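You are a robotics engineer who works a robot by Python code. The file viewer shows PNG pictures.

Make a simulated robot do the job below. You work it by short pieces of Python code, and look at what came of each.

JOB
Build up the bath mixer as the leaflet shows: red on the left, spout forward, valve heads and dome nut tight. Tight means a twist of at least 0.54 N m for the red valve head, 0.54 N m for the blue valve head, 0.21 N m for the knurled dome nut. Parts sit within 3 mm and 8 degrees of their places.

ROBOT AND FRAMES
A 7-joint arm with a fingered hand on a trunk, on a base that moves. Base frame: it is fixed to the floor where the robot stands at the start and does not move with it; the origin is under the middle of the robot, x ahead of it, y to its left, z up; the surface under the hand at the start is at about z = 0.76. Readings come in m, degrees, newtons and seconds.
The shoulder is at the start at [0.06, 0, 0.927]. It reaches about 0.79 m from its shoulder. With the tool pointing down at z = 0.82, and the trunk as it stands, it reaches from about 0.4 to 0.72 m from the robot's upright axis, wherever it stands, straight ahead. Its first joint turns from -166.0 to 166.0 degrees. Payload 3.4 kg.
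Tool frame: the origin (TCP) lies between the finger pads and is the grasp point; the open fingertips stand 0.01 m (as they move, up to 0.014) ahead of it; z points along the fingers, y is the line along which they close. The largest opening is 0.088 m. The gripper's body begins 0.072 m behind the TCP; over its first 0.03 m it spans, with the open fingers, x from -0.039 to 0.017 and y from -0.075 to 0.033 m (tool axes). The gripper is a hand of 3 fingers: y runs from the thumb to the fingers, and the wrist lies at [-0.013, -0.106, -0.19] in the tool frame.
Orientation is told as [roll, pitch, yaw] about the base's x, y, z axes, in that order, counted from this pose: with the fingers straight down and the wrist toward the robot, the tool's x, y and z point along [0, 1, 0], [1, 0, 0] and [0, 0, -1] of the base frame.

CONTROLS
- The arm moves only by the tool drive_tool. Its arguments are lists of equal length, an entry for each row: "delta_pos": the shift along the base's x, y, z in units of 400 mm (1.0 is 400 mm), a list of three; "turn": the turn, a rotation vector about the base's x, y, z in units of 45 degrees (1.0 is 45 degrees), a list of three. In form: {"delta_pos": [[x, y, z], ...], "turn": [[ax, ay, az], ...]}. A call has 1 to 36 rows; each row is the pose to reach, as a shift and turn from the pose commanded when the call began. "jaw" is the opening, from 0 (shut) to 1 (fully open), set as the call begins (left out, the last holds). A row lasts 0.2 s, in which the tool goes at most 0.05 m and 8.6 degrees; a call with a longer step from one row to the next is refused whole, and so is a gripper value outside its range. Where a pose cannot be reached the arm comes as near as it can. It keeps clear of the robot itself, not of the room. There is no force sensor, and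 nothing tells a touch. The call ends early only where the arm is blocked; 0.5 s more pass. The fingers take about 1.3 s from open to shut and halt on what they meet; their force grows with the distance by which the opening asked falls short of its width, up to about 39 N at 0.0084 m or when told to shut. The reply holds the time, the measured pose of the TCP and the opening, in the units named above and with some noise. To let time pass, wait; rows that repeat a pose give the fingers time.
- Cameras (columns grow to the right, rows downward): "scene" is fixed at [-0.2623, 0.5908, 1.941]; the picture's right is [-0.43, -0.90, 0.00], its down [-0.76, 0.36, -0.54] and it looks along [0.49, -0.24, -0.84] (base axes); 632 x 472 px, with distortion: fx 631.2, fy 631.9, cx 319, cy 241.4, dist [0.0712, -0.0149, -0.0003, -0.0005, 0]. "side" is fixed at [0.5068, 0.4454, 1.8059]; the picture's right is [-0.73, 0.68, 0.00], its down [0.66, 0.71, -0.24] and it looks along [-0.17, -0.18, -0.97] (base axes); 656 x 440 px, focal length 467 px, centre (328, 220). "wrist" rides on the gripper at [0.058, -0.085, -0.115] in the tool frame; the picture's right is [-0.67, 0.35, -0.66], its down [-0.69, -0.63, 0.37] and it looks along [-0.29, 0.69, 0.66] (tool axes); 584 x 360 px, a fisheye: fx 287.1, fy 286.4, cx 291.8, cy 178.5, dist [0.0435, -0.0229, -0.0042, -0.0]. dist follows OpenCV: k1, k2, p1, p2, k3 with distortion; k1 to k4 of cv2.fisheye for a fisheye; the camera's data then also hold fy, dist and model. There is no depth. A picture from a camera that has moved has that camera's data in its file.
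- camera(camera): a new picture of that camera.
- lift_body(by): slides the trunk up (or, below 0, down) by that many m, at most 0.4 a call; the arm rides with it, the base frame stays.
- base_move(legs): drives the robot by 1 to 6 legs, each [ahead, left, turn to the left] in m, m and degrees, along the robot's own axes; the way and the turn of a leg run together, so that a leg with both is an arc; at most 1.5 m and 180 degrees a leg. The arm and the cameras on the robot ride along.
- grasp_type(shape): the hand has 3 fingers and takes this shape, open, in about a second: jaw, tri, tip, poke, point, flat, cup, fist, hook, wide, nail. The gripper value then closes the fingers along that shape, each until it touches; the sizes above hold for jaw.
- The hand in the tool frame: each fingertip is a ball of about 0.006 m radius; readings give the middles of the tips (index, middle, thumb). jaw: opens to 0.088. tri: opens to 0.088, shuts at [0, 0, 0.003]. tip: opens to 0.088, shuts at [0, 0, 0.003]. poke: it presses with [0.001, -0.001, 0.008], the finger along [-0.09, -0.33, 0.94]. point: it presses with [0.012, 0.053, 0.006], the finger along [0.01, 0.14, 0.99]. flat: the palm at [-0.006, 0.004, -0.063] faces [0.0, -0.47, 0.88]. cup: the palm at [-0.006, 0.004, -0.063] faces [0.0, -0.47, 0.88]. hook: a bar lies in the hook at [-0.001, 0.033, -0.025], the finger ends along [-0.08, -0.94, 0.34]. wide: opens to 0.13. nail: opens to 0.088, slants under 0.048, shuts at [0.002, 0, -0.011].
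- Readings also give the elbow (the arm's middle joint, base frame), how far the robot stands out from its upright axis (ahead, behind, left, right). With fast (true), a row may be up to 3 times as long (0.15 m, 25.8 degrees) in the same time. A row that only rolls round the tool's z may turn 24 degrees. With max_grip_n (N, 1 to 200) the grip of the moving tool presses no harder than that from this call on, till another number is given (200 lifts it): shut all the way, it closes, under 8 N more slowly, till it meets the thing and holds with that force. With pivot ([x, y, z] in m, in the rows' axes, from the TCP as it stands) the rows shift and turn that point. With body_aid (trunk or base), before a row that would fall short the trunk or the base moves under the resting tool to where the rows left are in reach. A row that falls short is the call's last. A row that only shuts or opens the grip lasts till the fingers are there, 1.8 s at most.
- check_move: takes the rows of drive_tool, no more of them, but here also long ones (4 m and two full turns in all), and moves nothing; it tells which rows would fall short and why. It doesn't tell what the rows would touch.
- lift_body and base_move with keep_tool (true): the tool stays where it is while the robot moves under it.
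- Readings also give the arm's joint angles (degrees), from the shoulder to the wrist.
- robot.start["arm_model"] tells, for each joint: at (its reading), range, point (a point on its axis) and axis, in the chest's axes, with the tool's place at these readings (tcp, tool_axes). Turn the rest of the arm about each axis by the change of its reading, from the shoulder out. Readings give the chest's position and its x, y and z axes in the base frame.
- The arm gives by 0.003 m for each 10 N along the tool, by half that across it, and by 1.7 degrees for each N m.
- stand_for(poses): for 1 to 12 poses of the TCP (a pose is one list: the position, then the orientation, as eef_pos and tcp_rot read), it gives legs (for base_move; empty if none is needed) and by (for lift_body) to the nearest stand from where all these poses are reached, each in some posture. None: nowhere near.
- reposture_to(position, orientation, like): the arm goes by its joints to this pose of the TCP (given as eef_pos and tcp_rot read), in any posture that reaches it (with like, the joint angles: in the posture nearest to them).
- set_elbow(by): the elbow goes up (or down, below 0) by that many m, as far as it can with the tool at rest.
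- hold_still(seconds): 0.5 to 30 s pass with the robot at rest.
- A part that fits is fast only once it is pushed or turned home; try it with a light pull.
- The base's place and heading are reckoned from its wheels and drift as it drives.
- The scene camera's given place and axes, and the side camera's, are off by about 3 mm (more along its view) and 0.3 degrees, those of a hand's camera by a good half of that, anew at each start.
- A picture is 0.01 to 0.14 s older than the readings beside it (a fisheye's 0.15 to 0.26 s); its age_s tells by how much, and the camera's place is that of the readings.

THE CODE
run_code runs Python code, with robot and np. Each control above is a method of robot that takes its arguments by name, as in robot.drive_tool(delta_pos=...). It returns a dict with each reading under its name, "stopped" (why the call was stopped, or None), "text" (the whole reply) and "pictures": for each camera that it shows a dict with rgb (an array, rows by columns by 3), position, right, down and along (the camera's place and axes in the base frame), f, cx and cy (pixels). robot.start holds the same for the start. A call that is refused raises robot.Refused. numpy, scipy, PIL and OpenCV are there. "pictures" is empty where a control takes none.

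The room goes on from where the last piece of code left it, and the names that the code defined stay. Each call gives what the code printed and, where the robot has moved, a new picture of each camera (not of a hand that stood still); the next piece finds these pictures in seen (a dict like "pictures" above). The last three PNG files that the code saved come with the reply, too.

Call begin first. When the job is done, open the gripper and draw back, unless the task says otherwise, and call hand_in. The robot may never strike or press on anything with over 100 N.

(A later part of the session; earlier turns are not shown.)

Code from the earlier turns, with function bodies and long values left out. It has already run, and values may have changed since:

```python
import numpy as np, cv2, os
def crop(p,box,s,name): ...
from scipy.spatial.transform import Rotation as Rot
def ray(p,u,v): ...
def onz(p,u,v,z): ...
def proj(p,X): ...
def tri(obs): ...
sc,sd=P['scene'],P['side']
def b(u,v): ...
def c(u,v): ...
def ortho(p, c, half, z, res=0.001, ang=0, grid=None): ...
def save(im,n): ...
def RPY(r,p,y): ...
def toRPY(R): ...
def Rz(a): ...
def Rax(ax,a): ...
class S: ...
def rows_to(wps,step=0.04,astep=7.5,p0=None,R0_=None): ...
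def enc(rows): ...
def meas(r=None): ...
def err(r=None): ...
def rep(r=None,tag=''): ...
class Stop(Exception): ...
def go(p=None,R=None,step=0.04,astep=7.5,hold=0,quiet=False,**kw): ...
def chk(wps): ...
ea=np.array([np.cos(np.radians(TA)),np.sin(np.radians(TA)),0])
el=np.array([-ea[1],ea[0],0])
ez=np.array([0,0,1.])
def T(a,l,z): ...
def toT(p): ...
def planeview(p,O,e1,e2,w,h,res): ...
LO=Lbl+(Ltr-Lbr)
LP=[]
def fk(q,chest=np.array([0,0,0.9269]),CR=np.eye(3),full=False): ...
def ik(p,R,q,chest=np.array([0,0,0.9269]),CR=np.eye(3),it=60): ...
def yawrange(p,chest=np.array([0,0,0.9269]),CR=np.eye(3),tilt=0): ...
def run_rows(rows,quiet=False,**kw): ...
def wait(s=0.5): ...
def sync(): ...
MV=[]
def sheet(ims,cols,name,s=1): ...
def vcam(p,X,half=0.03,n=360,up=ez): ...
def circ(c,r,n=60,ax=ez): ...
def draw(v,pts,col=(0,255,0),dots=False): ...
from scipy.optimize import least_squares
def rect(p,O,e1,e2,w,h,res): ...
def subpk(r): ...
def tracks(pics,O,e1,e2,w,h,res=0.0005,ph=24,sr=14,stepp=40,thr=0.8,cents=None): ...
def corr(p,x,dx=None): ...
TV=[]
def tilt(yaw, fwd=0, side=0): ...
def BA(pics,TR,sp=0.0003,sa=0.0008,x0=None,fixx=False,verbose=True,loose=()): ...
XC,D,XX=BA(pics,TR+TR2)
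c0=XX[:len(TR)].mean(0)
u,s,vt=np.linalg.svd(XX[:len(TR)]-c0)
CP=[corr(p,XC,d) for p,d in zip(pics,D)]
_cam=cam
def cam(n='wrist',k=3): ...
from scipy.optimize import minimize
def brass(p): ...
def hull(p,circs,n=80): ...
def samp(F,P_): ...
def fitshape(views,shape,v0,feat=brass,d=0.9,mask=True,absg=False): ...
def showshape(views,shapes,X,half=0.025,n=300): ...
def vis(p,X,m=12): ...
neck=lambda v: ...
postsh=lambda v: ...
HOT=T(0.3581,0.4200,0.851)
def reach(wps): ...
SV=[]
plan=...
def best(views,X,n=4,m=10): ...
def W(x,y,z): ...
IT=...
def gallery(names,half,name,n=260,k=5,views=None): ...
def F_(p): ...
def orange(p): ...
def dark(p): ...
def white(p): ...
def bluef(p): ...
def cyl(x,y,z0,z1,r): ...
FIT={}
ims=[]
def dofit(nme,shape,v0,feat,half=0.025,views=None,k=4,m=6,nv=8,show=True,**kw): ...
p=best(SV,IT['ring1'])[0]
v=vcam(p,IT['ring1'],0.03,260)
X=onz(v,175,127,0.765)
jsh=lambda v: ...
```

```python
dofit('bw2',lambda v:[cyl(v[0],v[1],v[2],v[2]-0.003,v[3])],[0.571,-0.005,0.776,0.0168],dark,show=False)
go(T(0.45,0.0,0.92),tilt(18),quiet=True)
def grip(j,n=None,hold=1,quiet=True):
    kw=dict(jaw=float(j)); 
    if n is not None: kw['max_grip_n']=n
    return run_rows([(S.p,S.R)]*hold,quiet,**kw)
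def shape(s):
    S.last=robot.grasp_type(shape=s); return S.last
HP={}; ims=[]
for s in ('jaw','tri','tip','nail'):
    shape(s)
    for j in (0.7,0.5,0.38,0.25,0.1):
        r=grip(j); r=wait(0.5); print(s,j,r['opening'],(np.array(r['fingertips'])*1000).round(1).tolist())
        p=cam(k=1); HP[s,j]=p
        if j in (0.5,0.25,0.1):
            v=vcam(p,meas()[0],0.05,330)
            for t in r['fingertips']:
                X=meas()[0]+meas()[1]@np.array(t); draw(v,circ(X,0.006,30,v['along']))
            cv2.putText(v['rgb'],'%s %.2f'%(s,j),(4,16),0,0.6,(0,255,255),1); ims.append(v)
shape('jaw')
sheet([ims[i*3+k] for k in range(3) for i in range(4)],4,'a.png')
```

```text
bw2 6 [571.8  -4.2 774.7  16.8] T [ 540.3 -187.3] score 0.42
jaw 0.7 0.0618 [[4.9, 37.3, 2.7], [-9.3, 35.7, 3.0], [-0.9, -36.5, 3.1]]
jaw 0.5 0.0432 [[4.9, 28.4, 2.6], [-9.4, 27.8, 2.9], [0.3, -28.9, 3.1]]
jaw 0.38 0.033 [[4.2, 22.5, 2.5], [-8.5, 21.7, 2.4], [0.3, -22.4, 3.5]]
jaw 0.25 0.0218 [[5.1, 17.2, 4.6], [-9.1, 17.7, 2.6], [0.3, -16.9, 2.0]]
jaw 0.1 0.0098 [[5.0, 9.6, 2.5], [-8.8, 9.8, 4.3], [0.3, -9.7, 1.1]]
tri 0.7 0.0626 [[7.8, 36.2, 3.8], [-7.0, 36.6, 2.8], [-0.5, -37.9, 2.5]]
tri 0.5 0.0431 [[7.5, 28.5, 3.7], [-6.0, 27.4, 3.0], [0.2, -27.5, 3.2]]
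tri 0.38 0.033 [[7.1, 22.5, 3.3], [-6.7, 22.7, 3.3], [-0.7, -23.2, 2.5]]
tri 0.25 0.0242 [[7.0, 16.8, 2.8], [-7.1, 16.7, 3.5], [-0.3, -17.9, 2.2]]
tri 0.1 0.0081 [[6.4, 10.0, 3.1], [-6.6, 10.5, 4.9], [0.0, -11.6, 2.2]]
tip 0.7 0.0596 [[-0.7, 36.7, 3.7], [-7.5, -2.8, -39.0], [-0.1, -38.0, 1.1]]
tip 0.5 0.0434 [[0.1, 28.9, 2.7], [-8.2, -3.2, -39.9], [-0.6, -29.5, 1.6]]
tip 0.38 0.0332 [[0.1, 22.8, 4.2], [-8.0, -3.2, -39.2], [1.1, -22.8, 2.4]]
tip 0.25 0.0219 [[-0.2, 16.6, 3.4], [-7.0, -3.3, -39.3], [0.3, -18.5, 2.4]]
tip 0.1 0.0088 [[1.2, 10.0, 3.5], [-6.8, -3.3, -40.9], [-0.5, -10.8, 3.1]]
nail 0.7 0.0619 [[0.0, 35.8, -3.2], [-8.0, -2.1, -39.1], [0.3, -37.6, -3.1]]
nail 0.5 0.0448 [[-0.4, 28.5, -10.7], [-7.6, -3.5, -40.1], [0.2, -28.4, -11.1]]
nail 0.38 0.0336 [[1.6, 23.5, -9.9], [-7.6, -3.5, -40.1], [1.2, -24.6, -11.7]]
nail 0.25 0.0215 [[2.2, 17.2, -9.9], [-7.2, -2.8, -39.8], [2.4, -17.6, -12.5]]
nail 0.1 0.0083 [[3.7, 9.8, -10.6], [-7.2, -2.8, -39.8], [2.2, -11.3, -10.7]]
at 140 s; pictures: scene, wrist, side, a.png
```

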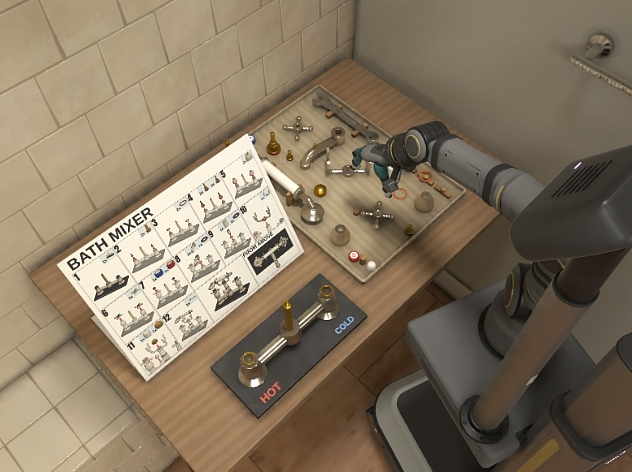

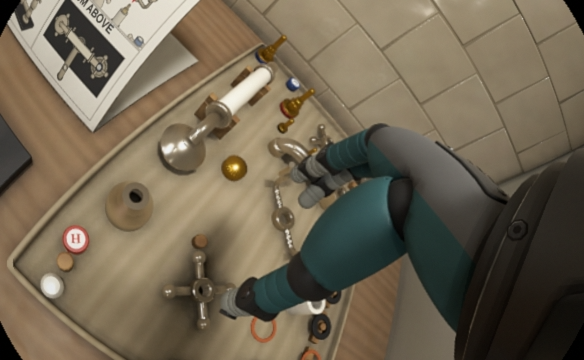

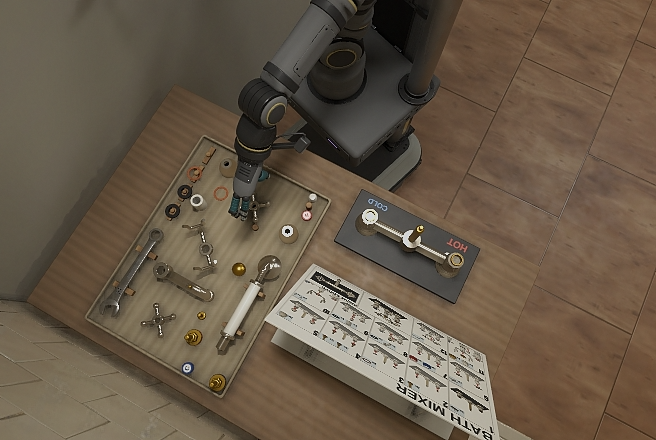

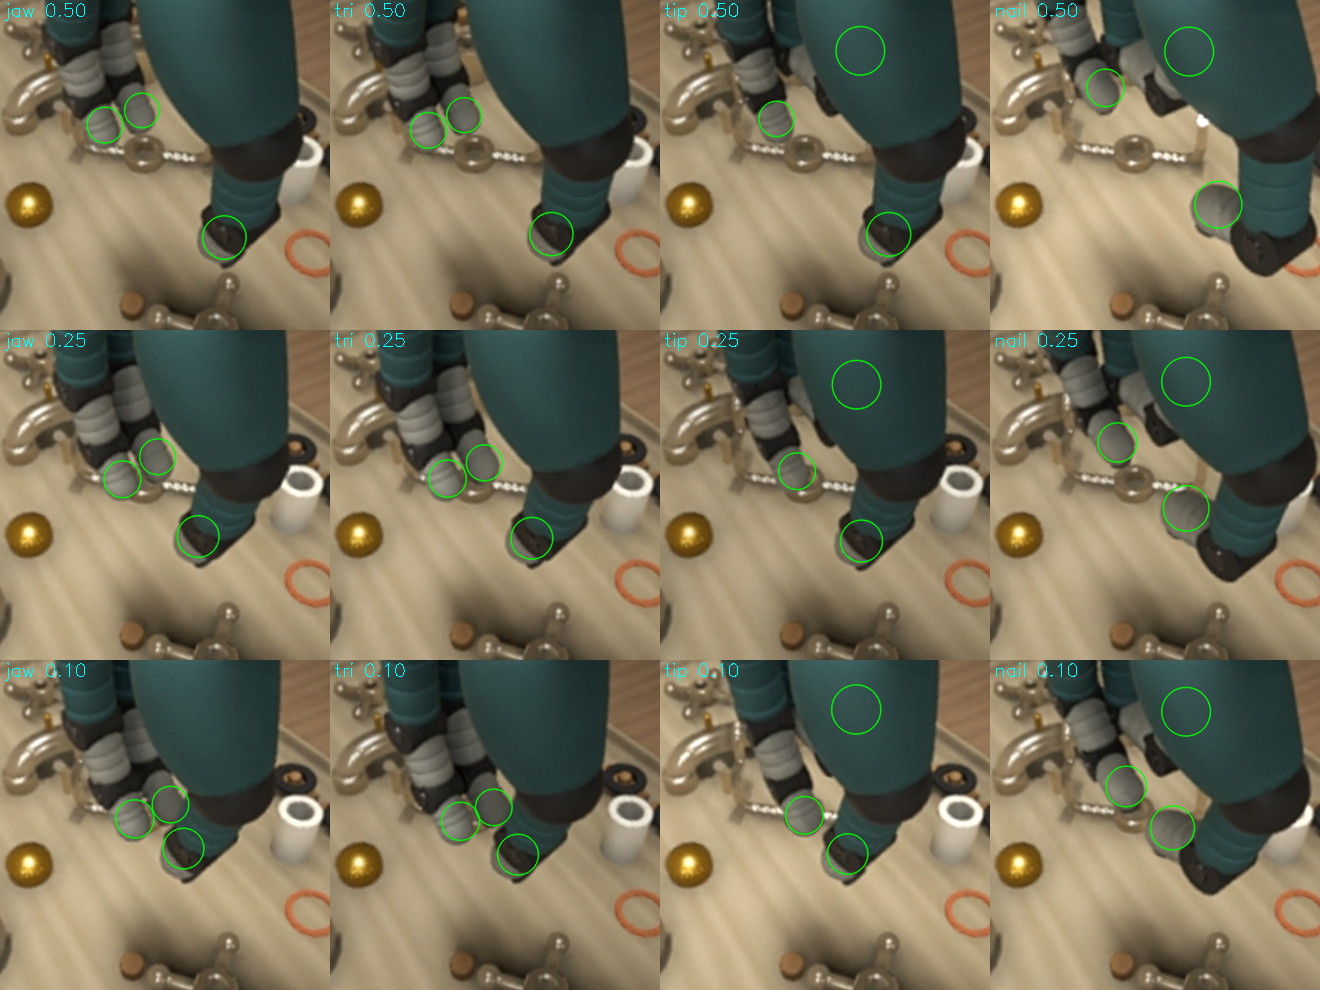

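```python
nL=vt[2]*np.sign(vt[2][2]); E1=-el-(-el@nL)*nL; E1/=np.linalg.norm(E1); E2=np.cross(E1,nL); 
if E2[2]>0: E2=-E2
LO2=LO-((LO-c0)@nL)*nL
def mosaic(pics,O,e1,e2,w,h,res=0.0005):
    n=np.cross(e1,e2); acc=[];ws=[]
    for p in pics:
        a,m=rect(p,O,e1,e2,w,h,res)
        I,J=np.mgrid[:a.shape[0],:a.shape[1]]; d=O+(J*res)[...,None]*e1+(I*res)[...,None]*e2-p['position']; Dd=np.linalg.norm(d,axis=2)
        wv=(np.abs(d@n)/Dd**2)**3*np.clip(cv2.distanceTransform((m>0).astype(np.uint8),cv2.DIST_L2,3)/20,0,1)
        if (m>0).sum()<2000: continue
        a=a/np.percentile(a[m>0],80); acc.append(a); ws.append(wv)
    acc=np.array(acc); ws=np.array(ws)+1e-9
    o=np.argsort(acc,0); A=np.take_along_axis(acc,o,0); Wc=np.cumsum(np.take_along_axis(ws,o,0),0)
    k=(Wc<Wc[-1]/2).sum(0); med=np.take_along_axis(A,k[None],0)[0]
    w2=ws*np.exp(-((acc-med)/0.15)**2)
    return ((acc*w2).sum(0)/w2.sum(0)).astype(np.float32)
PLANES=[]
ML=mosaic(CP,LO2,E1,E2,0.42,0.30); PLANES.append((LO2,E1,E2,0.42,0.30,ML,24,40))
PO=T(0.34,0.48,0.7729); MP=mosaic(CP,PO,-el,-ea,0.33,0.06); PLANES.append((PO,-el,-ea,0.33,0.06,MP,18,14))
LM=[]
for pi_,(O,e1,e2,w,h,M,ph,st) in enumerate(PLANES):
    Mb=cv2.GaussianBlur(M,(0,0),1.5)
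    for i in (range(40,M.shape[0]-40,st) if pi_==0 else [56]):
        for j in range(40,M.shape[1]-40,st):
            t=Mb[i-ph:i+ph,j-ph:j+ph]; gy,gx=np.gradient(t/t.mean()); ev=np.linalg.eigvalsh([[(gx*gx).mean(),(gx*gy).mean()],[(gx*gy).mean(),(gy*gy).mean()]])
            if ev[0]>1e-4: LM.append((pi_,i,j,ph,t))
print(len(LM),sum(l[0] for l in LM))
def refine(p,sr=10,sp=0.001,sa=0.0015,verbose=False):
    res=0.0005; Xs=[];Us=[]
    for pi_,(O,e1,e2,w,h,M,ph,st) in enumerate(PLANES):
        pad=sr+4; a,m=rect(p,O-pad*res*(e1+e2),e1,e2,w+2*pad*res,h+2*pad*res,res); a=cv2.GaussianBlur(a,(0,0),1.5); n=np.cross(e1,e2)
        for k,i,j,ph,t in LM:
            if k!=pi_: continue
            I,J=i+pad,j+pad
            if m[I-ph-3:I+ph+3,J-ph-3:J+ph+3].min()==0: continue
            X=O+j*res*e1+i*res*e2; d=X-p['position']; Dd=np.linalg.norm(d)
            if abs(d@n)/Dd**2*p['f']<330: continue
            s=subpk(cv2.matchTemplate(a[I-ph-sr:I+ph+sr,J-ph-sr:J+ph+sr],t,cv2.TM_CCOEFF_NORMED))
            if s and s[2]>0.85: Xs.append(X); Us.append(proj(p,X+(s[0]-sr)*res*e1+(s[1]-sr)*res*e2)[0])
    if len(Xs)<5:
        q=dict(p); q['dx']=np.zeros(6); q['nlm']=len(Xs); q['rms']=9; return q
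    Xs=np.array(Xs);Us=np.array(Us); z6=np.zeros(6)
    f=lambda d:np.r_[((proj(corr(p,z6,d),Xs)-Us)/0.15).ravel(),d/np.r_[[sp]*3,[sa]*3]]
    s=least_squares(f,z6,x_scale=1e-3,loss='soft_l1'); s=least_squares(f,s.x,x_scale=1e-3,loss='cauchy',f_scale=2)
    q=corr(p,z6,s.x); q['dx']=s.x; q['nlm']=len(Xs); q['rms']=float(np.median(np.abs(s.fun[:-6]))*0.15); return q
# camera mount in the tool frame (corrected)
def camR(p): return np.stack([p['right'],p['down'],p['along']],1)
allp=[corr(p,XC) for p in MV+TV]+SV
MT=np.mean([p['tcp'][1].T@(p['position']-p['tcp'][0]) for p in allp],0); MR=Rot.from_matrix([p['tcp'][1].T@camR(p) for p in allp]).mean().as_matrix()
print(MT,np.std([p['tcp'][1].T@(p['position']-p['tcp'][0]) for p in allp],0))
def toolof(p): R=camR(p)@MR.T; return p['position']-R@MT,R
for p in allp[:15]+allp[15:17]+allp[-2:]:
    q=refine(p); print(q['nlm'],round(q['rms'],3),((toolof(q)[0]-toolof(p)[0])*1000).round(2),np.degrees(q['dx'][3:]).round(2),p['q'])
sheet([np.dstack([np.clip(ML*200,0,255).astype(np.uint8)]*3),np.dstack([np.clip(MP*60,0,255).astype(np.uint8)]*3)],2,'a.png')
```

```text
229 18
[ 0.0576 -0.083  -0.112 ] [0.001  0.0009 0.0007]
89 0.031 [ 0.27 -0.3   0.39] [-0.03 -0.04 -0.02] [-71.0, 29.9, 18.5, 75.5, -47.1, 66.5, 81.7]
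27 0.024 [0.41 0.56 0.35] [ 0.09  0.08 -0.03] [-45.1, 23.1, 35.9, 88.6, -26.6, 37.1, 20.5]
21 0.038 [ 0.18 -1.21 -0.31] [-0.02  0.    0.09] [-27.2, 45.7, 62.8, 71.6, -15.0, 55.9, -43.8]
38 0.04 [-0.07 -0.35 -0.43] [-0.05 -0.    0.01] [0.3, 33.0, 77.3, 85.0, -4.0, 62.1, -51.6]
61 0.051 [-0.24  0.01 -0.01] [ 0.03 -0.04 -0.05] [9.2, 0.9, 73.7, 101.7, 4.4, 41.0, -8.4]
114 0.038 [-0.74 -0.04  0.28] [-0.07 -0.01  0.03] [-20.8, 13.8, 65.2, 94.2, -49.3, 68.5, 77.6]
46 0.051 [-1.03 -0.29 -0.64] [ 0.04 -0.06  0.03] [-14.1, 4.1, 60.2, 111.3, -43.8, 68.9, 101.1]
98 0.036 [-0.77  0.31 -0.59] [ 0.13 -0.   -0.03] [-26.9, -14.0, 29.9, 125.9, -7.6, 31.1, 23.6]
75 0.051 [ 0.04 -0.53 -0.6 ] [ 0.14  0.01 -0.11] [-47.1, -5.1, -3.2, 119.2, 37.5, 45.1, -68.6]
138 0.039 [ 0.33 -0.36  0.05] [ 0.01 -0.03 -0.03] [-34.9, -2.2, 19.0, 109.3, -13.5, 11.1, 15.6]
93 0.034 [-0.26  1.77 -0.48] [-0.01 -0.02  0.05] [-42.1, 28.0, 20.3, 59.7, -12.2, 76.9, 9.9]
123 0.033 [ 0.5  -0.33 -0.36] [-0.02  0.04  0.13] [-56.5, 16.4, 15.9, 78.5, -42.2, 60.8, 24.8]
119 0.044 [-0.2   0.66  0.08] [-0.11  0.04 -0.05] [-24.8, 7.8, 17.7, 95.2, 33.0, 45.6, -16.9]
162 0.028 [-0.42 -0.24 -0.73] [-0.07 -0.1  -0.04] [-32.8, -1.9, 27.8, 104.2, -31.1, 46.6, 82.9]
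95 0.045 [ 0.06  0.43 -0.2 ] [ 0.02 -0.02 -0.03] [-37.2, -0.9, 13.8, 101.6, 15.4, 39.6, -54.1]
7 0.04 [-1.41  0.23 -0.42] [0.   0.03 0.04] [-19.4, -7.0, 6.2, 125.8, -8.9, 24.9, 14.5]
7 0.031 [-0.63 -0.04 -0.21] [-0.01 -0.    0.03] [-18.6, 7.5, 5.9, 109.5, -9.7, 26.7, 13.3]
1 9 [0. 0. 0.] [0. 0. 0.] [12.7, 22.6, 24.8, 91.4, 24.4, 44.1, -60.9]
69 0.041 [-0.02 -0.8  -0.3 ] [-0.06  0.03 -0.04] [23.8, 0.2, 29.7, 117.8, 43.0, 52.8, -87.9]
at 140 s; pictures: a.png
```

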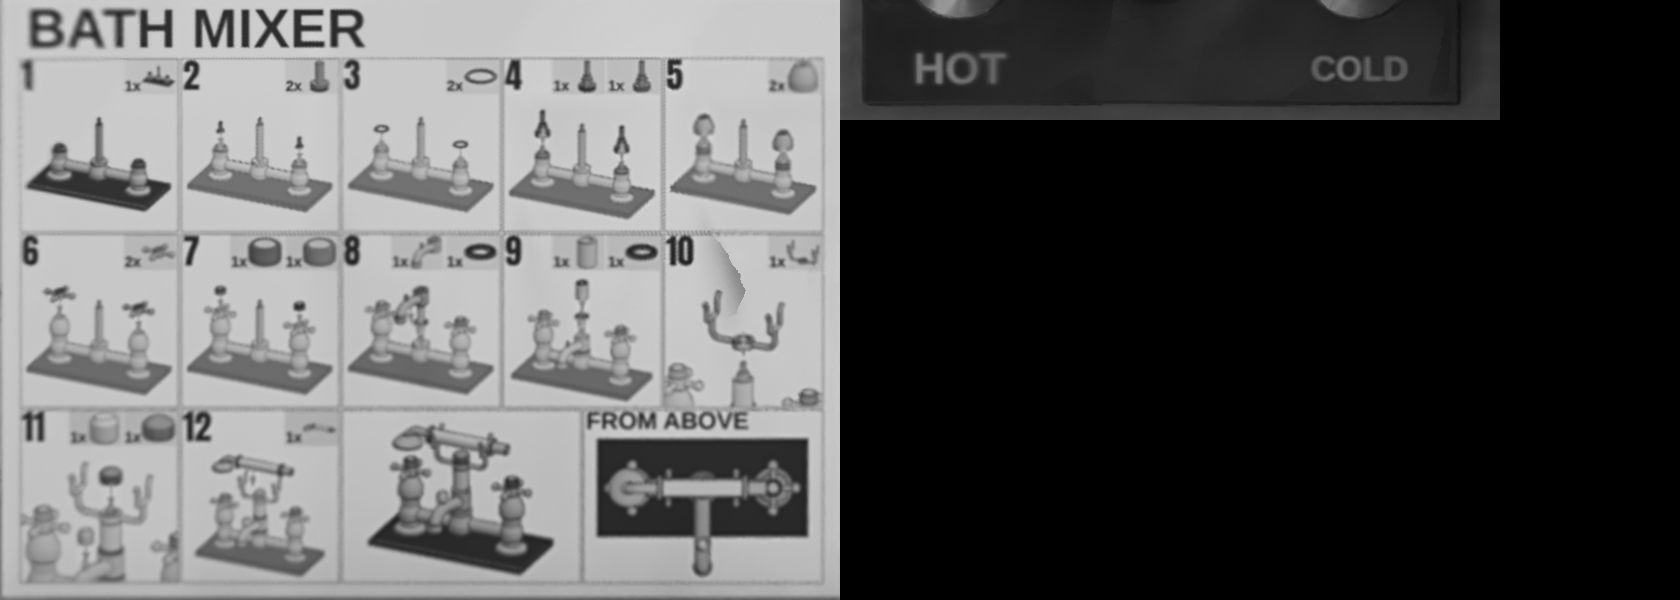

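```python
RF=[refine(p) for p in allp[:15]+[corr(p,XC) for p in LP]]
raw=allp[:15]+[corr(p,XC) for p in LP]
m1=np.array([q['tcp'][1].T@(q['position']-q['tcp'][0]) for q in RF])
print('refined cam in TCP reading frame',m1.mean(0),m1.std(0))
for q,p in zip(RF,raw):
    print(((toolof(q)[0]-q['tcp'][0])*1000).round(2),np.degrees(Rot.from_matrix(toolof(q)[1]@q['tcp'][1].T).as_rotvec()).round(2),'| pic-tcp',((toolof(p)[0]-q['tcp'][0])*1000).round(2),np.degrees(Rot.from_matrix(toolof(p)[1]@q['tcp'][1].T).as_rotvec()).round(2))
ps=[robot.camera(camera='wrist')['pictures']['wrist']['position'] for i in range(5)]; print(np.array(ps))
for i in range(4): r=wait(0.5); print(r['eef_pos'],r['tcp_rot'],r['joint angles'],r['robot x, y, heading'],r['chest position'],robot.camera(camera='wrist')['pictures']['wrist']['position'])
```

```text
refined cam in TCP reading frame [ 0.0577 -0.0831 -0.1117] [0.0009 0.0009 0.0007]
[-0.33  0.6   0.03] [-0.05  0.03 -0.1 ] | pic-tcp [-0.6   0.9  -0.35] [-0.02  0.07 -0.08]
[0.24 0.58 0.36] [0.11 0.03 0.1 ] | pic-tcp [-0.18  0.02  0.01] [ 0.02 -0.05  0.12]
[0.73 1.39 0.07] [0.07 0.07 0.05] | pic-tcp [0.55 2.6  0.38] [ 0.1   0.06 -0.04]
[0.62 1.21 0.04] [-0.02 -0.03 -0.02] | pic-tcp [0.69 1.56 0.47] [ 0.03 -0.03 -0.03]
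[ 0.11 -0.15  0.06] [ 0.05 -0.01 -0.06] | pic-tcp [ 0.35 -0.16  0.07] [ 0.02  0.04 -0.02]
[-0.59  0.91 -0.15] [-0.07  0.04 -0.01] | pic-tcp [ 0.15  0.95 -0.44] [-0.    0.05 -0.03]
[-2.05  1.4   0.06] [-0.01 -0.12  0.05] | pic-tcp [-1.02  1.69  0.7 ] [-0.05 -0.06  0.02]
[-0.73 -0.1  -0.09] [-0.03 -0.02 -0.07] | pic-tcp [ 0.04 -0.41  0.5 ] [-0.16 -0.01 -0.03]
[-0.12  0.81 -0.9 ] [ 0.08 -0.02 -0.02] | pic-tcp [-0.16  1.33 -0.3 ] [-0.06 -0.03  0.08]
[ 0.24 -1.37 -0.79] [ 0.05  0.09 -0.12] | pic-tcp [-0.09 -1.01 -0.84] [ 0.04  0.12 -0.09]
[ 0.73  0.57 -0.39] [-0.08  0.03 -0.06] | pic-tcp [ 0.99 -1.21  0.09] [-0.07  0.06 -0.1 ]
[-1.04  1.59 -0.29] [-0.02  0.03 -0.  ] | pic-tcp [-1.55  1.92  0.06] [-0.   -0.01 -0.13]
[ 0.8  -0.27  0.3 ] [-0.1  -0.06 -0.11] | pic-tcp [ 1.   -0.93  0.21] [ 0.01 -0.1  -0.06]
[-1.56 -0.55 -1.19] [0.03 0.07 0.03] | pic-tcp [-1.14 -0.31 -0.46] [0.1  0.17 0.06]
[-0.78  0.05 -0.74] [0.18 0.02 0.06] | pic-tcp [-0.85 -0.38 -0.54] [0.16 0.04 0.09]
[-0.72  1.07 -1.72] [ 0.1  -0.13  0.12] | pic-tcp [-1.81  0.31 -1.39] [ 0.04 -0.1   0.03]
[-0.87 -0.11 -1.76] [0.06 0.11 0.11] | pic-tcp [-1.62 -0.39 -2.06] [0.05 0.11 0.  ]
[1.12 0.32 0.01] [0.09 0.04 0.11] | pic-tcp [ 0.62  1.08 -0.41] [ 0.11 -0.05  0.11]
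[-1.44  0.07 -1.83] [0.02 0.12 0.12] | pic-tcp [-1.33  0.9  -3.06] [-0.01  0.09  0.13]
[[0.3257 0.1734 1.0335]
 [0.3257 0.1734 1.0335]
 [0.3257 0.1734 1.0335]
 [0.3257 0.1734 1.0335]
 [0.3257 0.1734 1.0335]]
[0.4247, 0.1443, 0.9202] [-0.1, -0.2, 18.1] [36.0, -17.9, 48.7, 121.7, 26.4, 35.0, -19.3] [0.0048, -0.0015, 0.1] [0.0003, 0.001, 0.9262] [0.3257 0.1734 1.0335]
[0.4247, 0.1443, 0.9202] [-0.1, -0.2, 18.1] [36.0, -17.9, 48.7, 121.7, 26.4, 35.0, -19.3] [0.0048, -0.0015, 0.1] [0.0003, 0.001, 0.9262] [0.3257 0.1734 1.0335]
[0.4247, 0.1443, 0.9202] [-0.1, -0.2, 18.1] [36.0, -17.9, 48.7, 121.7, 26.4, 35.0, -19.3] [0.0048, -0.0015, 0.1] [0.0003, 0.001, 0.9262] [0.3257 0.1734 1.0335]
[0.4247, 0.1443, 0.9202] [-0.1, -0.2, 18.1] [36.0, -17.9, 48.7, 121.7, 26.4, 35.0, -19.3] [0.0048, -0.0015, 0.1] [0.0003, 0.001, 0.9262] [0.3257 0.1734 1.0335]
at 142 s; pictures: scene, wrist, side
```

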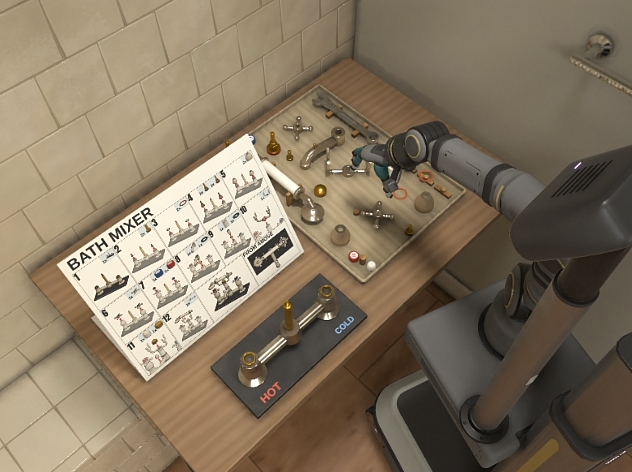

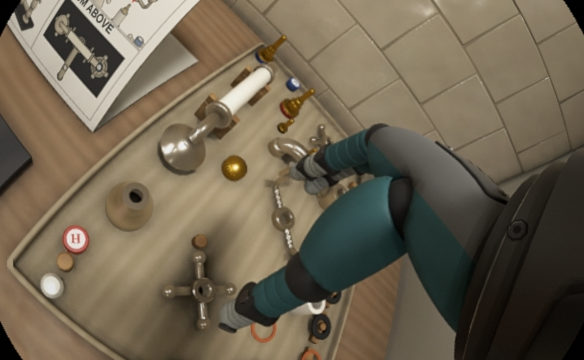

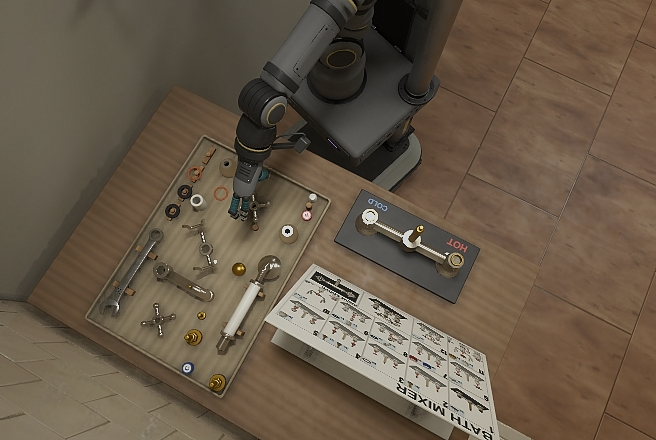

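```python
S.G=np.eye(3); S.g=np.zeros(3)   # world = G @ reckoned + g
def enc(rows):
    return dict(delta_pos=[(S.G.T@(p-S.p)/0.4).tolist() for p,R in rows],turn=[(S.G.T@np.degrees(Rot.from_matrix(R@S.R.T).as_rotvec())/45).tolist() for p,R in rows])
def meas(r=None):
    r=r or S.last; return S.G@np.array(r['eef_pos'])+S.g,S.G@RPY(*r['tcp_rot'])
def cam(n='wrist',k=2):
    p=_cam(n,k)
    if n!='wrist': return p
    p=corr(p,XC); p['position']=S.G@p['position']+S.g
    for a in ('right','down','along'): p[a]=S.G@p[a]
    p['cmd']=(S.p.copy(),S.R.copy()); return p
def look(ref=True,w=0.5,k=2):
    wait(w); p=cam(k=k)
    if ref: p=refine(p)
    p['tool']=toolof(p); S.pic=p; return p
def rv(R): return np.degrees(Rot.from_matrix(R).as_rotvec())
def rebase(p=None):
    # relabel the commanded pose as the true pose (only in free air)
    p=p or look(); S.p,S.R=p['tool'][0].copy(),p['tool'][1].copy(); return p
def servo(pt,Rt,tol=0.00035,atol=0.35,n=4,ref=True,verbose=True,**kw):
    pt=np.array(pt,float)
    go(pt,Rt,quiet=True,**kw)
    for i in range(n):
        p=look(ref); tp,tR=p['tool']; e=pt-tp; a=rv(Rt@tR.T)
        if verbose: print(' servo',(e*1000).round(2),a.round(2),p.get('nlm'))
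        if (np.linalg.norm(e)<tol and np.linalg.norm(a)<atol) or i==n-1: break
        if np.linalg.norm(e)>0.006 or np.linalg.norm(a)>3: raise Stop('servo far off')
        S.p,S.R=tp.copy(),tR.copy(); go(pt,Rt,quiet=True)
    return p
def tipsW(p=None):
    p=p or S.pic; return p['tool'][0]+np.array(S.last['fingertips'])@p['tool'][1].T
J1=np.array([*FIT['j1'][:2],0.786])
for y in (-90,-70,-50,-30,0,30,60,90,110):
    print(y,reach([(J1+[0,0,0.1],tilt(y)),(J1,tilt(y))])[1].split('\nfingertips')[0][:250])
```

```text
-90 every row is in reach
-70 every row is in reach
-50 every row is in reach
-30 every row is in reach
0 would fall short: row 2 (row 2: joint 4 at its end (1 is at the shoulder); short by 0.062 m and 0.0 degrees; the last pose is in reach with the trunk moved by -0.1 m; with body_aid the robot looks for a place from which the rows are in reach)
30 would fall short: row 2 (row 2: joint 4 at its end (1 is at the shoulder); short by 0.038 m and 0.0 degrees; the last pose is in reach with the trunk moved by -0.05 m; with body_aid the robot looks for a place from which the rows are in reach)
60 every row is in reach
90 every row is in reach
110 every row is in reach
at 142 s; pictures: scene, wrist, side
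```

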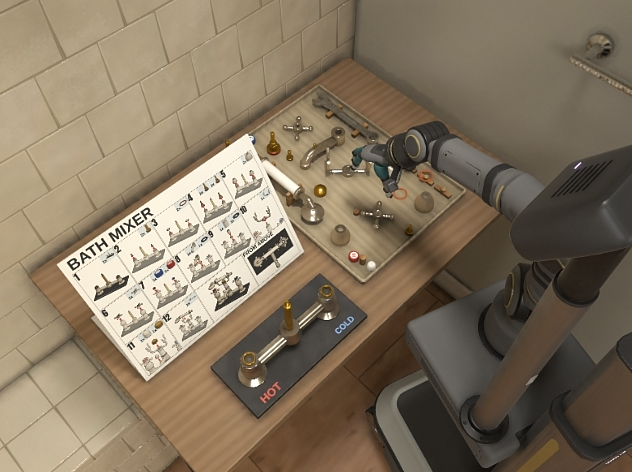

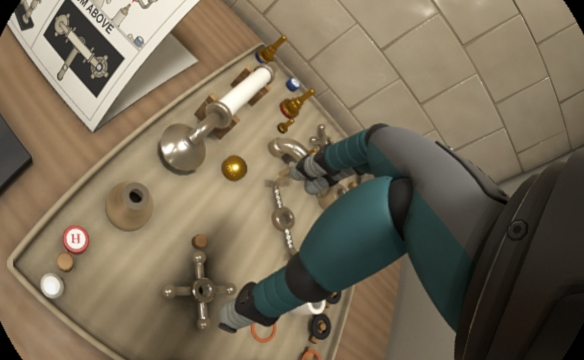

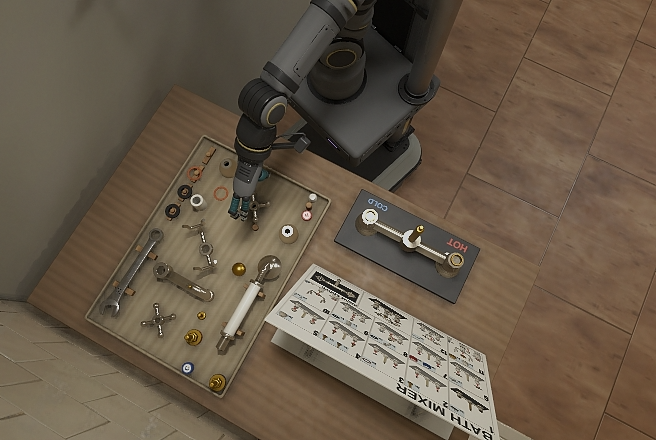

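```python
shape('tri'); rebase()
go(J1+[0.02,0,0.11],tilt(90),jaw=0.33,quiet=True)
p=servo(J1+[0,0,0.025],tilt(90))
jf=lambda v:[cyl(v[0],v[1],0.770,0.7665,0.008),cyl(v[0],v[1],0.7895,0.772,0.0038)]
v,s=fitshape([p],jf,J1[:2]); print(v,s,(v-J1[:2])*1000)
ims=showshape([p],jf(v),J1-[0,0,0.008],0.035,420)
J1[:2]=v
p=servo(J1,tilt(90),step=0.01)
v,s=fitshape([p],jf,J1[:2]); print(v,s,(v-J1[:2])*1000)
ims+=showshape([p],jf(v),J1-[0,0,0.008],0.035,420)
print(tipsW()); rep()
sheet(ims,2,'a.png')
```

```text
servo [-1.98  0.08  0.37] [-0.06 -0.15  0.38] 44
 servo [-0.54  0.18  0.58] [-0.04 -0.1  -0.14] 45
 servo [ 0.4   0.58 -0.19] [-0.04 -0.09 -0.11] 24
 servo [ 0.4   0.57 -0.34] [-0.01 -0.08 -0.12] 20
[0.3612 0.0719] 0.2803262 [-0.6169 -1.0877]
 servo [ 0.81  0.38 -0.68] [ 0.17  0.35 -0.07] 38
 servo [-0.52  0.15  0.08] [-0.05 -0.07 -0.13] 37
 servo [-0.24 -0.26  0.31] [-0.04 -0.07 -0.14] 37
 servo [ 0.17 -0.79  0.71] [-0.03 -0.02  0.39] 38
[0.3609 0.0717] 0.0745611 [-0.3234 -0.1522]
[[0.3542 0.0927 0.782 ]
 [0.3689 0.0923 0.7811]
 [0.3608 0.0515 0.7821]]
 t 154.7 pos [0.36, 0.0723, 0.7853] rot [0.0, 0.0, 89.6] open 0.0288 err mm [-1.2  0.4 -0.7] deg [-0.  -0.  -0.4] q [23.4, 9.9, 17.9, 127.3, 42.4, 55.6, -123.7]
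at 155 s; pictures: scene, wrist, side, a.png
```

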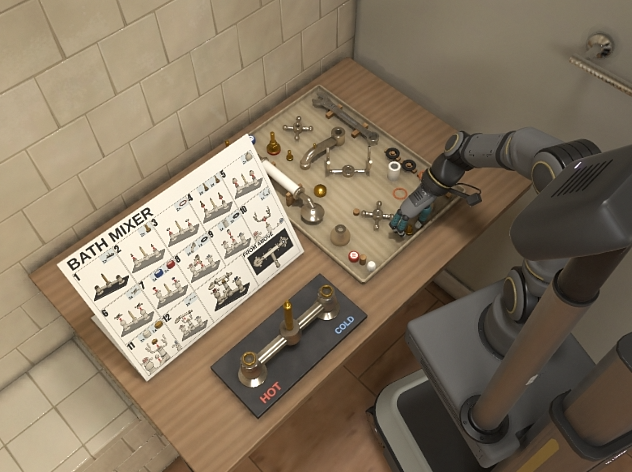

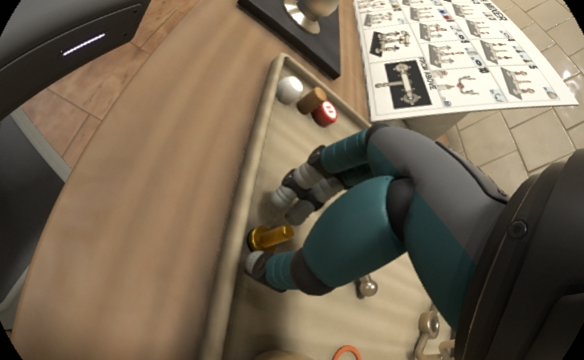

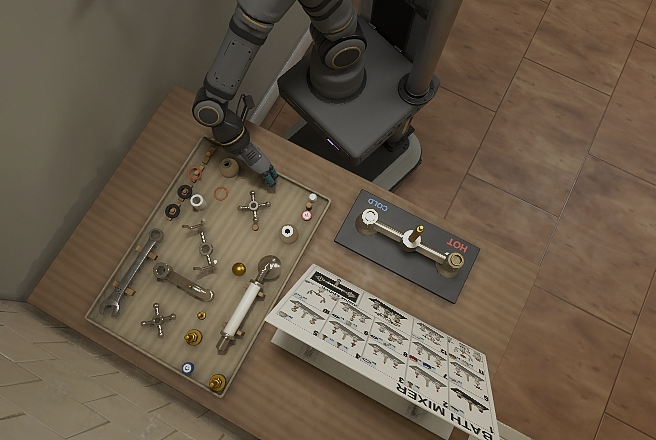

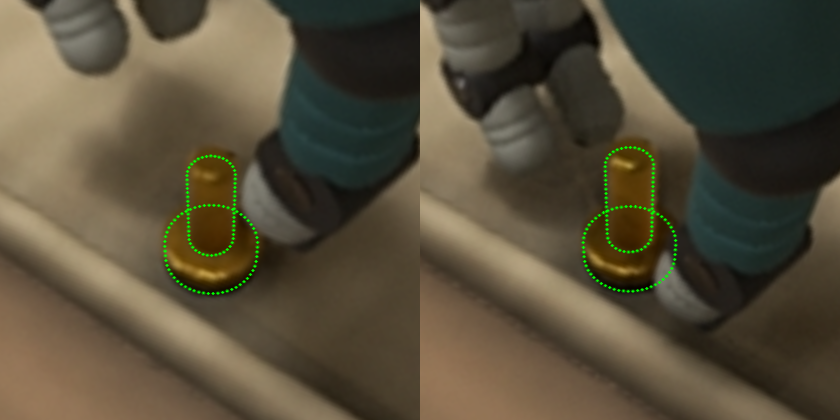

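```python
grip(0.16); r=grip(0.0,6); wait(0.7); rep(); print(S.last['fingertips'])
p1=look()
go(S.p+[0,0,0.03],step=0.008,quiet=True); p2=look(); rep(); print(S.last['fingertips'])
def handview(p,off=(0,0,0.008),half=0.03,n=420):
    tp,tR=p['tool']; return vcam(p,tp+tR@np.array(off),half,n)
sheet([handview(p1),handview(p2)],2,'a.png')
```

```text
t 158.0 pos [0.36, 0.0723, 0.7853] rot [0.0, 0.0, 89.6] open 0.0 err mm [-1.2  0.4 -0.7] deg [-0.  -0.  -0.4] q [23.4, 9.9, 17.9, 127.3, 42.4, 55.6, -123.7] 
[[0.0067, 0.0045, 0.0026], [-0.0084, 0.0052, 0.003], [0.0005, -0.0068, 0.0027]]
 t 160.4 pos [0.3598, 0.0711, 0.8159] rot [0.0, 0.0, 89.6] open 0.0 err mm [-1.4 -0.8 -0.1] deg [-0.  -0.  -0.4] q [23.7, 5.2, 17.5, 125.8, 41.3, 61.0, -120.2] 
[[0.0067, 0.0045, 0.0026], [-0.0084, 0.0052, 0.003], [0.0005, -0.0068, 0.0027]]
at 160 s; pictures: scene, wrist, side, a.png
```

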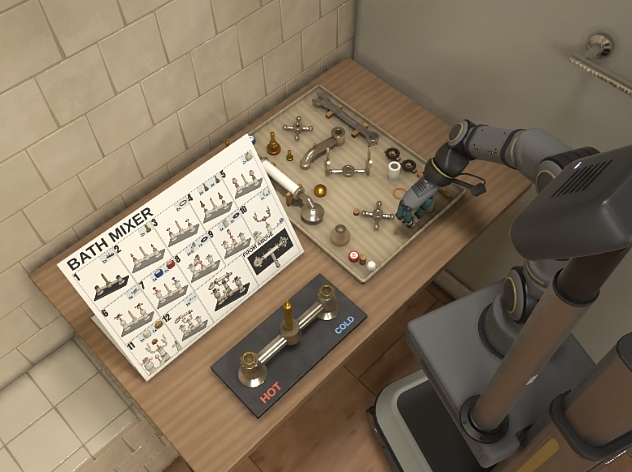

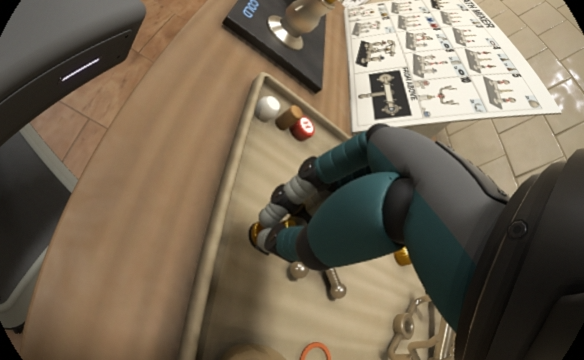

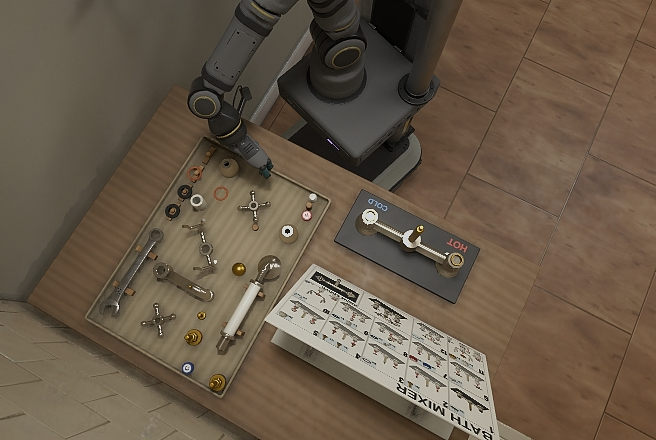

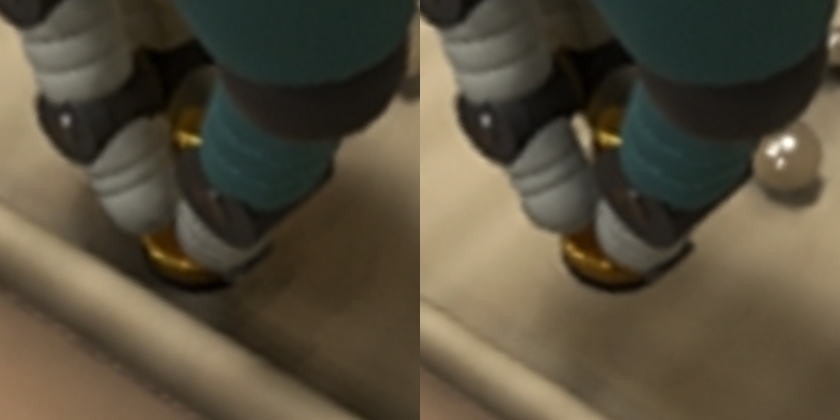

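```python
def toolpic(p):
    # picture expressed in a frame at the TCP with axes X=tool x, Y=-tool y, Z=-tool z (Z up when the fingers point down)
    Fm=np.diag([1,-1,-1.]); q=dict(p); q['position']=Fm@MT; q['right'],q['down'],q['along']=(Fm@MR).T; return q
FM=np.diag([1,-1,-1.])
def edgefit(p,shape,v0,feat,sel,d=0.8,absg=False):
    # one picture; sel(P,N,k)->bool mask of outline points that are visible
    F=feat(p); v0=np.array(v0,float)
    ms=[sel(*hull(p,cs),k) for k,cs in enumerate(shape(v0))]
    dirs=[hull(p,cs)[1] for cs in shape(v0)]
    def cost(v,d):
        s=[]
        for k,cs in enumerate(shape(v0+v*1e-3)):
            P_,N=hull(p,cs); m=sel(P_,N,k); g=samp(F,P_-N*d)-samp(F,P_+N*d)
            if absg: g=np.abs(g)
            s.append(g[m])
        return -np.concatenate(s).mean()
    v=np.zeros(len(v0))
    for dd in (2.0*d,d):
        v=minimize(cost,v,args=(dd,),method='Nelder-Mead',options=dict(initial_simplex=np.vstack([v,v+np.eye(len(v))*0.8]),xatol=0.02,fatol=1e-4,maxfev=800)).x
    return v0+v*1e-3,-cost(v,d)
def arc(a0,a1):
    # outline normal direction in the picture, deg: 0 right, 90 down, 180 left
    return lambda P_,N,k:((np.degrees(np.arctan2(N[:,1],N[:,0]))-a0)%360)<((a1-a0)%360)
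def overlay(p,shapes,X,half=0.02,n=500,sel=None):
    v=vcam(p,X,half,n)
    for k,cs in enumerate(shapes):
        P_,N=hull(v,cs,70)
        for q in P_: cv2.circle(v['rgb'],(int(round(q[0]*16)),int(round(q[1]*16))),14,(0,255,0),-1,cv2.LINE_AA,4)
    return v
tp=toolpic(p2)
jh=lambda v:[cyl(v[0],v[1],-0.0153,-0.0203,0.008)]
v,s=edgefit(tp,jh,[0,0],dark,arc(110,240)); print(v,s)
o1=overlay(tp,jh(v)+[cyl(v[0],v[1],0.006,-0.0153,0.004)],[0,0,-0.008],0.025)
S.off=np.array([v[0],v[1],-0.0203])   # bottom centre of the part in the flipped tool frame
def tcp_for(X,R,off=None): return np.array(X)-R@FM@(S.off if off is None else np.array(off))
go([S.p[0],S.p[1],0.98],quiet=True)
R=tilt(60)
go(tcp_for(HOT+[0,0,0.11],R),R,quiet=True)
p=servo(tcp_for(HOT+[0,0,0.012],R),R,step=0.03)
o2=overlay(p,[cyl(*HOT[:2],0.851,0.843,0.012),cyl(*HOT[:2],0.851,0.851,0.009)],HOT+[0,0,0.008],0.025)
sheet([o1,o2],2,'a.png')
```

```text
[ 0.0003 -0.0032] 0.8538392
 servo [ 0.55  0.96 -0.07] [ 0.07 -0.07  0.19] 50
 servo [-0.06  0.01  0.46] [ 0.07 -0.07  0.19] 51
 servo [ 0.58 -0.95 -0.64] [ 0.06 -0.06  0.19] 50
 servo [-0.39  0.09  0.2 ] [ 0.11 -0.05 -0.32] 50
at 171 s; pictures: scene, wrist, side, a.png
```

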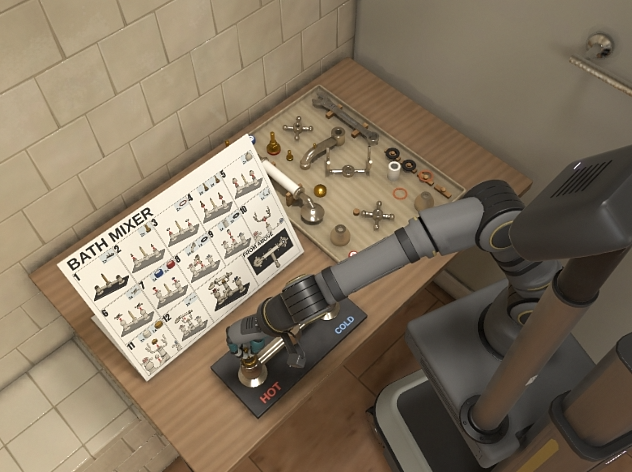

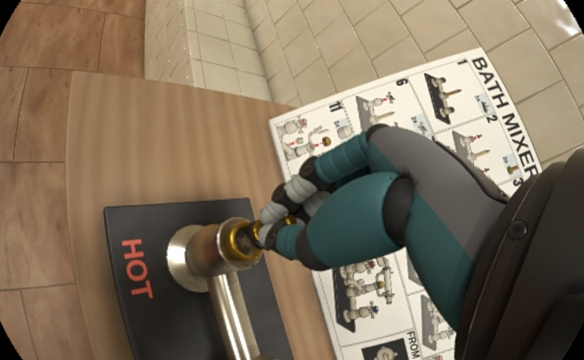

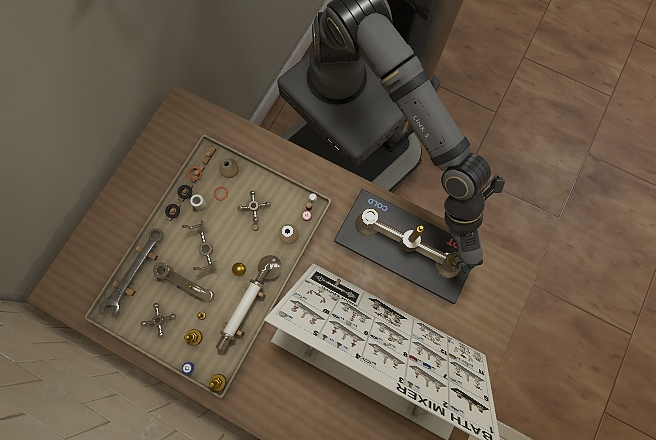

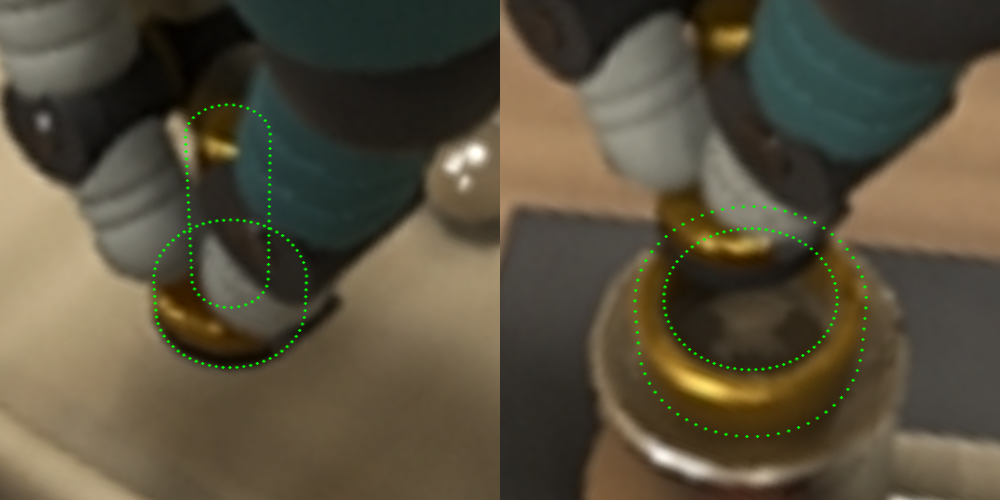

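```python
def inW(p,shapes):
    tp,tR=p['tool']; M=tR@FM
    return [[(tp+M@np.array(c[0]),c[1],M@(np.array(c[2]) if len(c)>2 else ez)) for c in cs] for cs in shapes]
def ov2(p,tgt,held,X,half=0.025,n=500):
    v=vcam(p,X,half,n)
    for shapes,col in ((tgt,(0,255,0)),(inW(p,held),(255,0,255))):
        for cs in shapes:
            P_,N=hull(v,cs,60)
            for q in P_: cv2.circle(v['rgb'],(int(round(q[0]*16)),int(round(q[1]*16))),14,col,-1,cv2.LINE_AA,4)
    return v
def necks(X): return [cyl(*X[:2],0.851,0.843,0.012),cyl(*X[:2],0.851,0.851,0.009)]
o1=ov2(p,necks(HOT),jh(S.off),HOT+[0,0,0.008])
p=servo(tcp_for(HOT+[0,0,0.002],R),R,step=0.005,n=3)
o2=ov2(p,necks(HOT),jh(S.off),HOT+[0,0,0.004]); print(S.last['fingertips'])
sheet([o1,o2],2,'a.png')
```

```text
servo [-0.69  0.76  0.65] [ 0.14 -0.04 -0.31] 51
 servo [-0.13 -0.3  -0.56] [-0.27  0.23  0.2 ] 51
 servo [0.02 0.21 0.29] [ 0.24  0.05 -0.32] 51
[[0.0079, 0.0073, 0.0033], [-0.0067, 0.005, 0.0038], [0.0015, -0.0039, 0.002]]
at 175 s; pictures: scene, wrist, side, a.png
```

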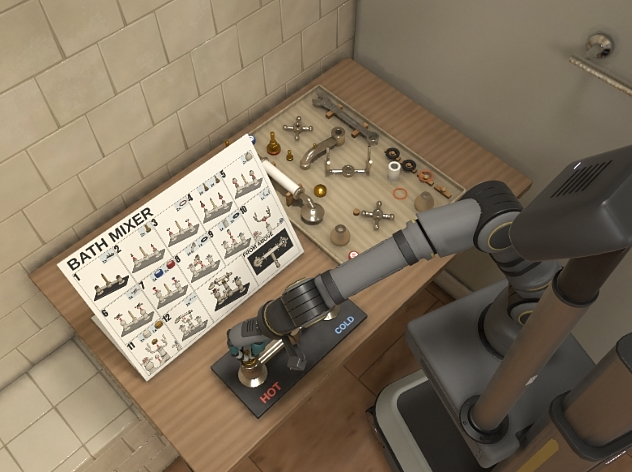

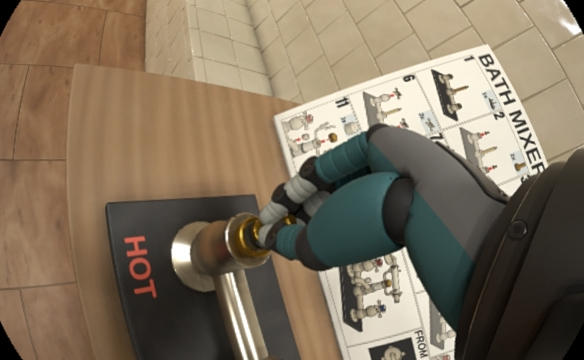

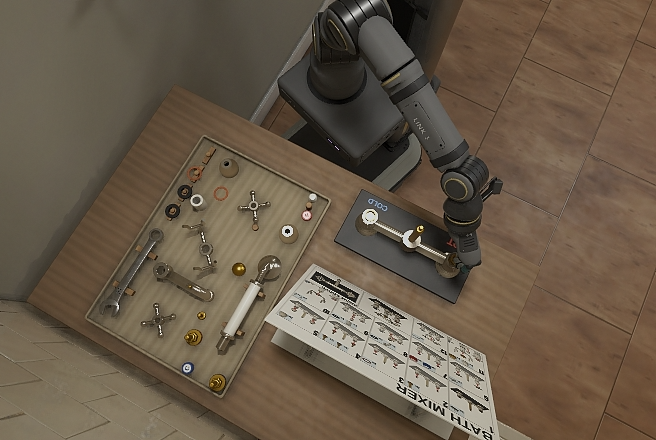

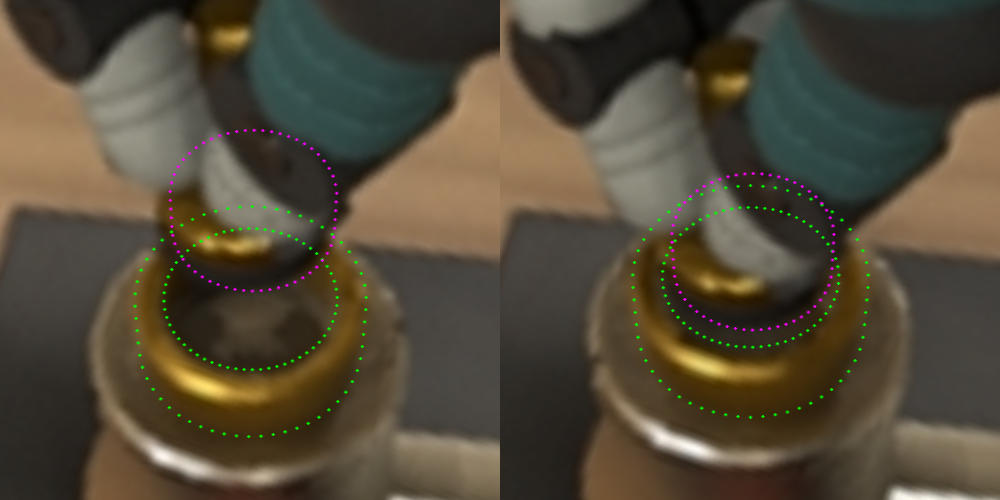

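```python
S.off=np.array([0.0008,-0.0047,-0.0203])
p=servo(tcp_for(HOT+[0,0,0.002],R),R,step=0.005,n=3,tol=0.0005)
o1=ov2(p,necks(HOT),jh(S.off),HOT+[0,0,0.004]); print(S.last['fingertips'])
rebase(p)
go(tcp_for(HOT+[0,0,-0.005],R),R,step=0.002,quiet=True); p=look(); print(p['tool'][0]-S.p,S.last['fingertips'])
o2=ov2(p,necks(HOT),jh(S.off),HOT+[0,0,0.004])
sheet([o1,o2],2,'a.png')
```

```text
servo [0.23 0.06 0.07] [ 0.23  0.05 -0.32] 51
 servo [-0.08  0.02 -0.46] [-0.19 -0.11  0.16] 52
[[0.0079, 0.0073, 0.0033], [-0.0067, 0.005, 0.0038], [0.0015, -0.0039, 0.002]]
[-0.0003  0.0002  0.0005] [[0.0079, 0.0073, 0.0033], [-0.0067, 0.005, 0.0038], [0.0015, -0.0039, 0.002]]
at 179 s; pictures: scene, wrist, side, a.png
```

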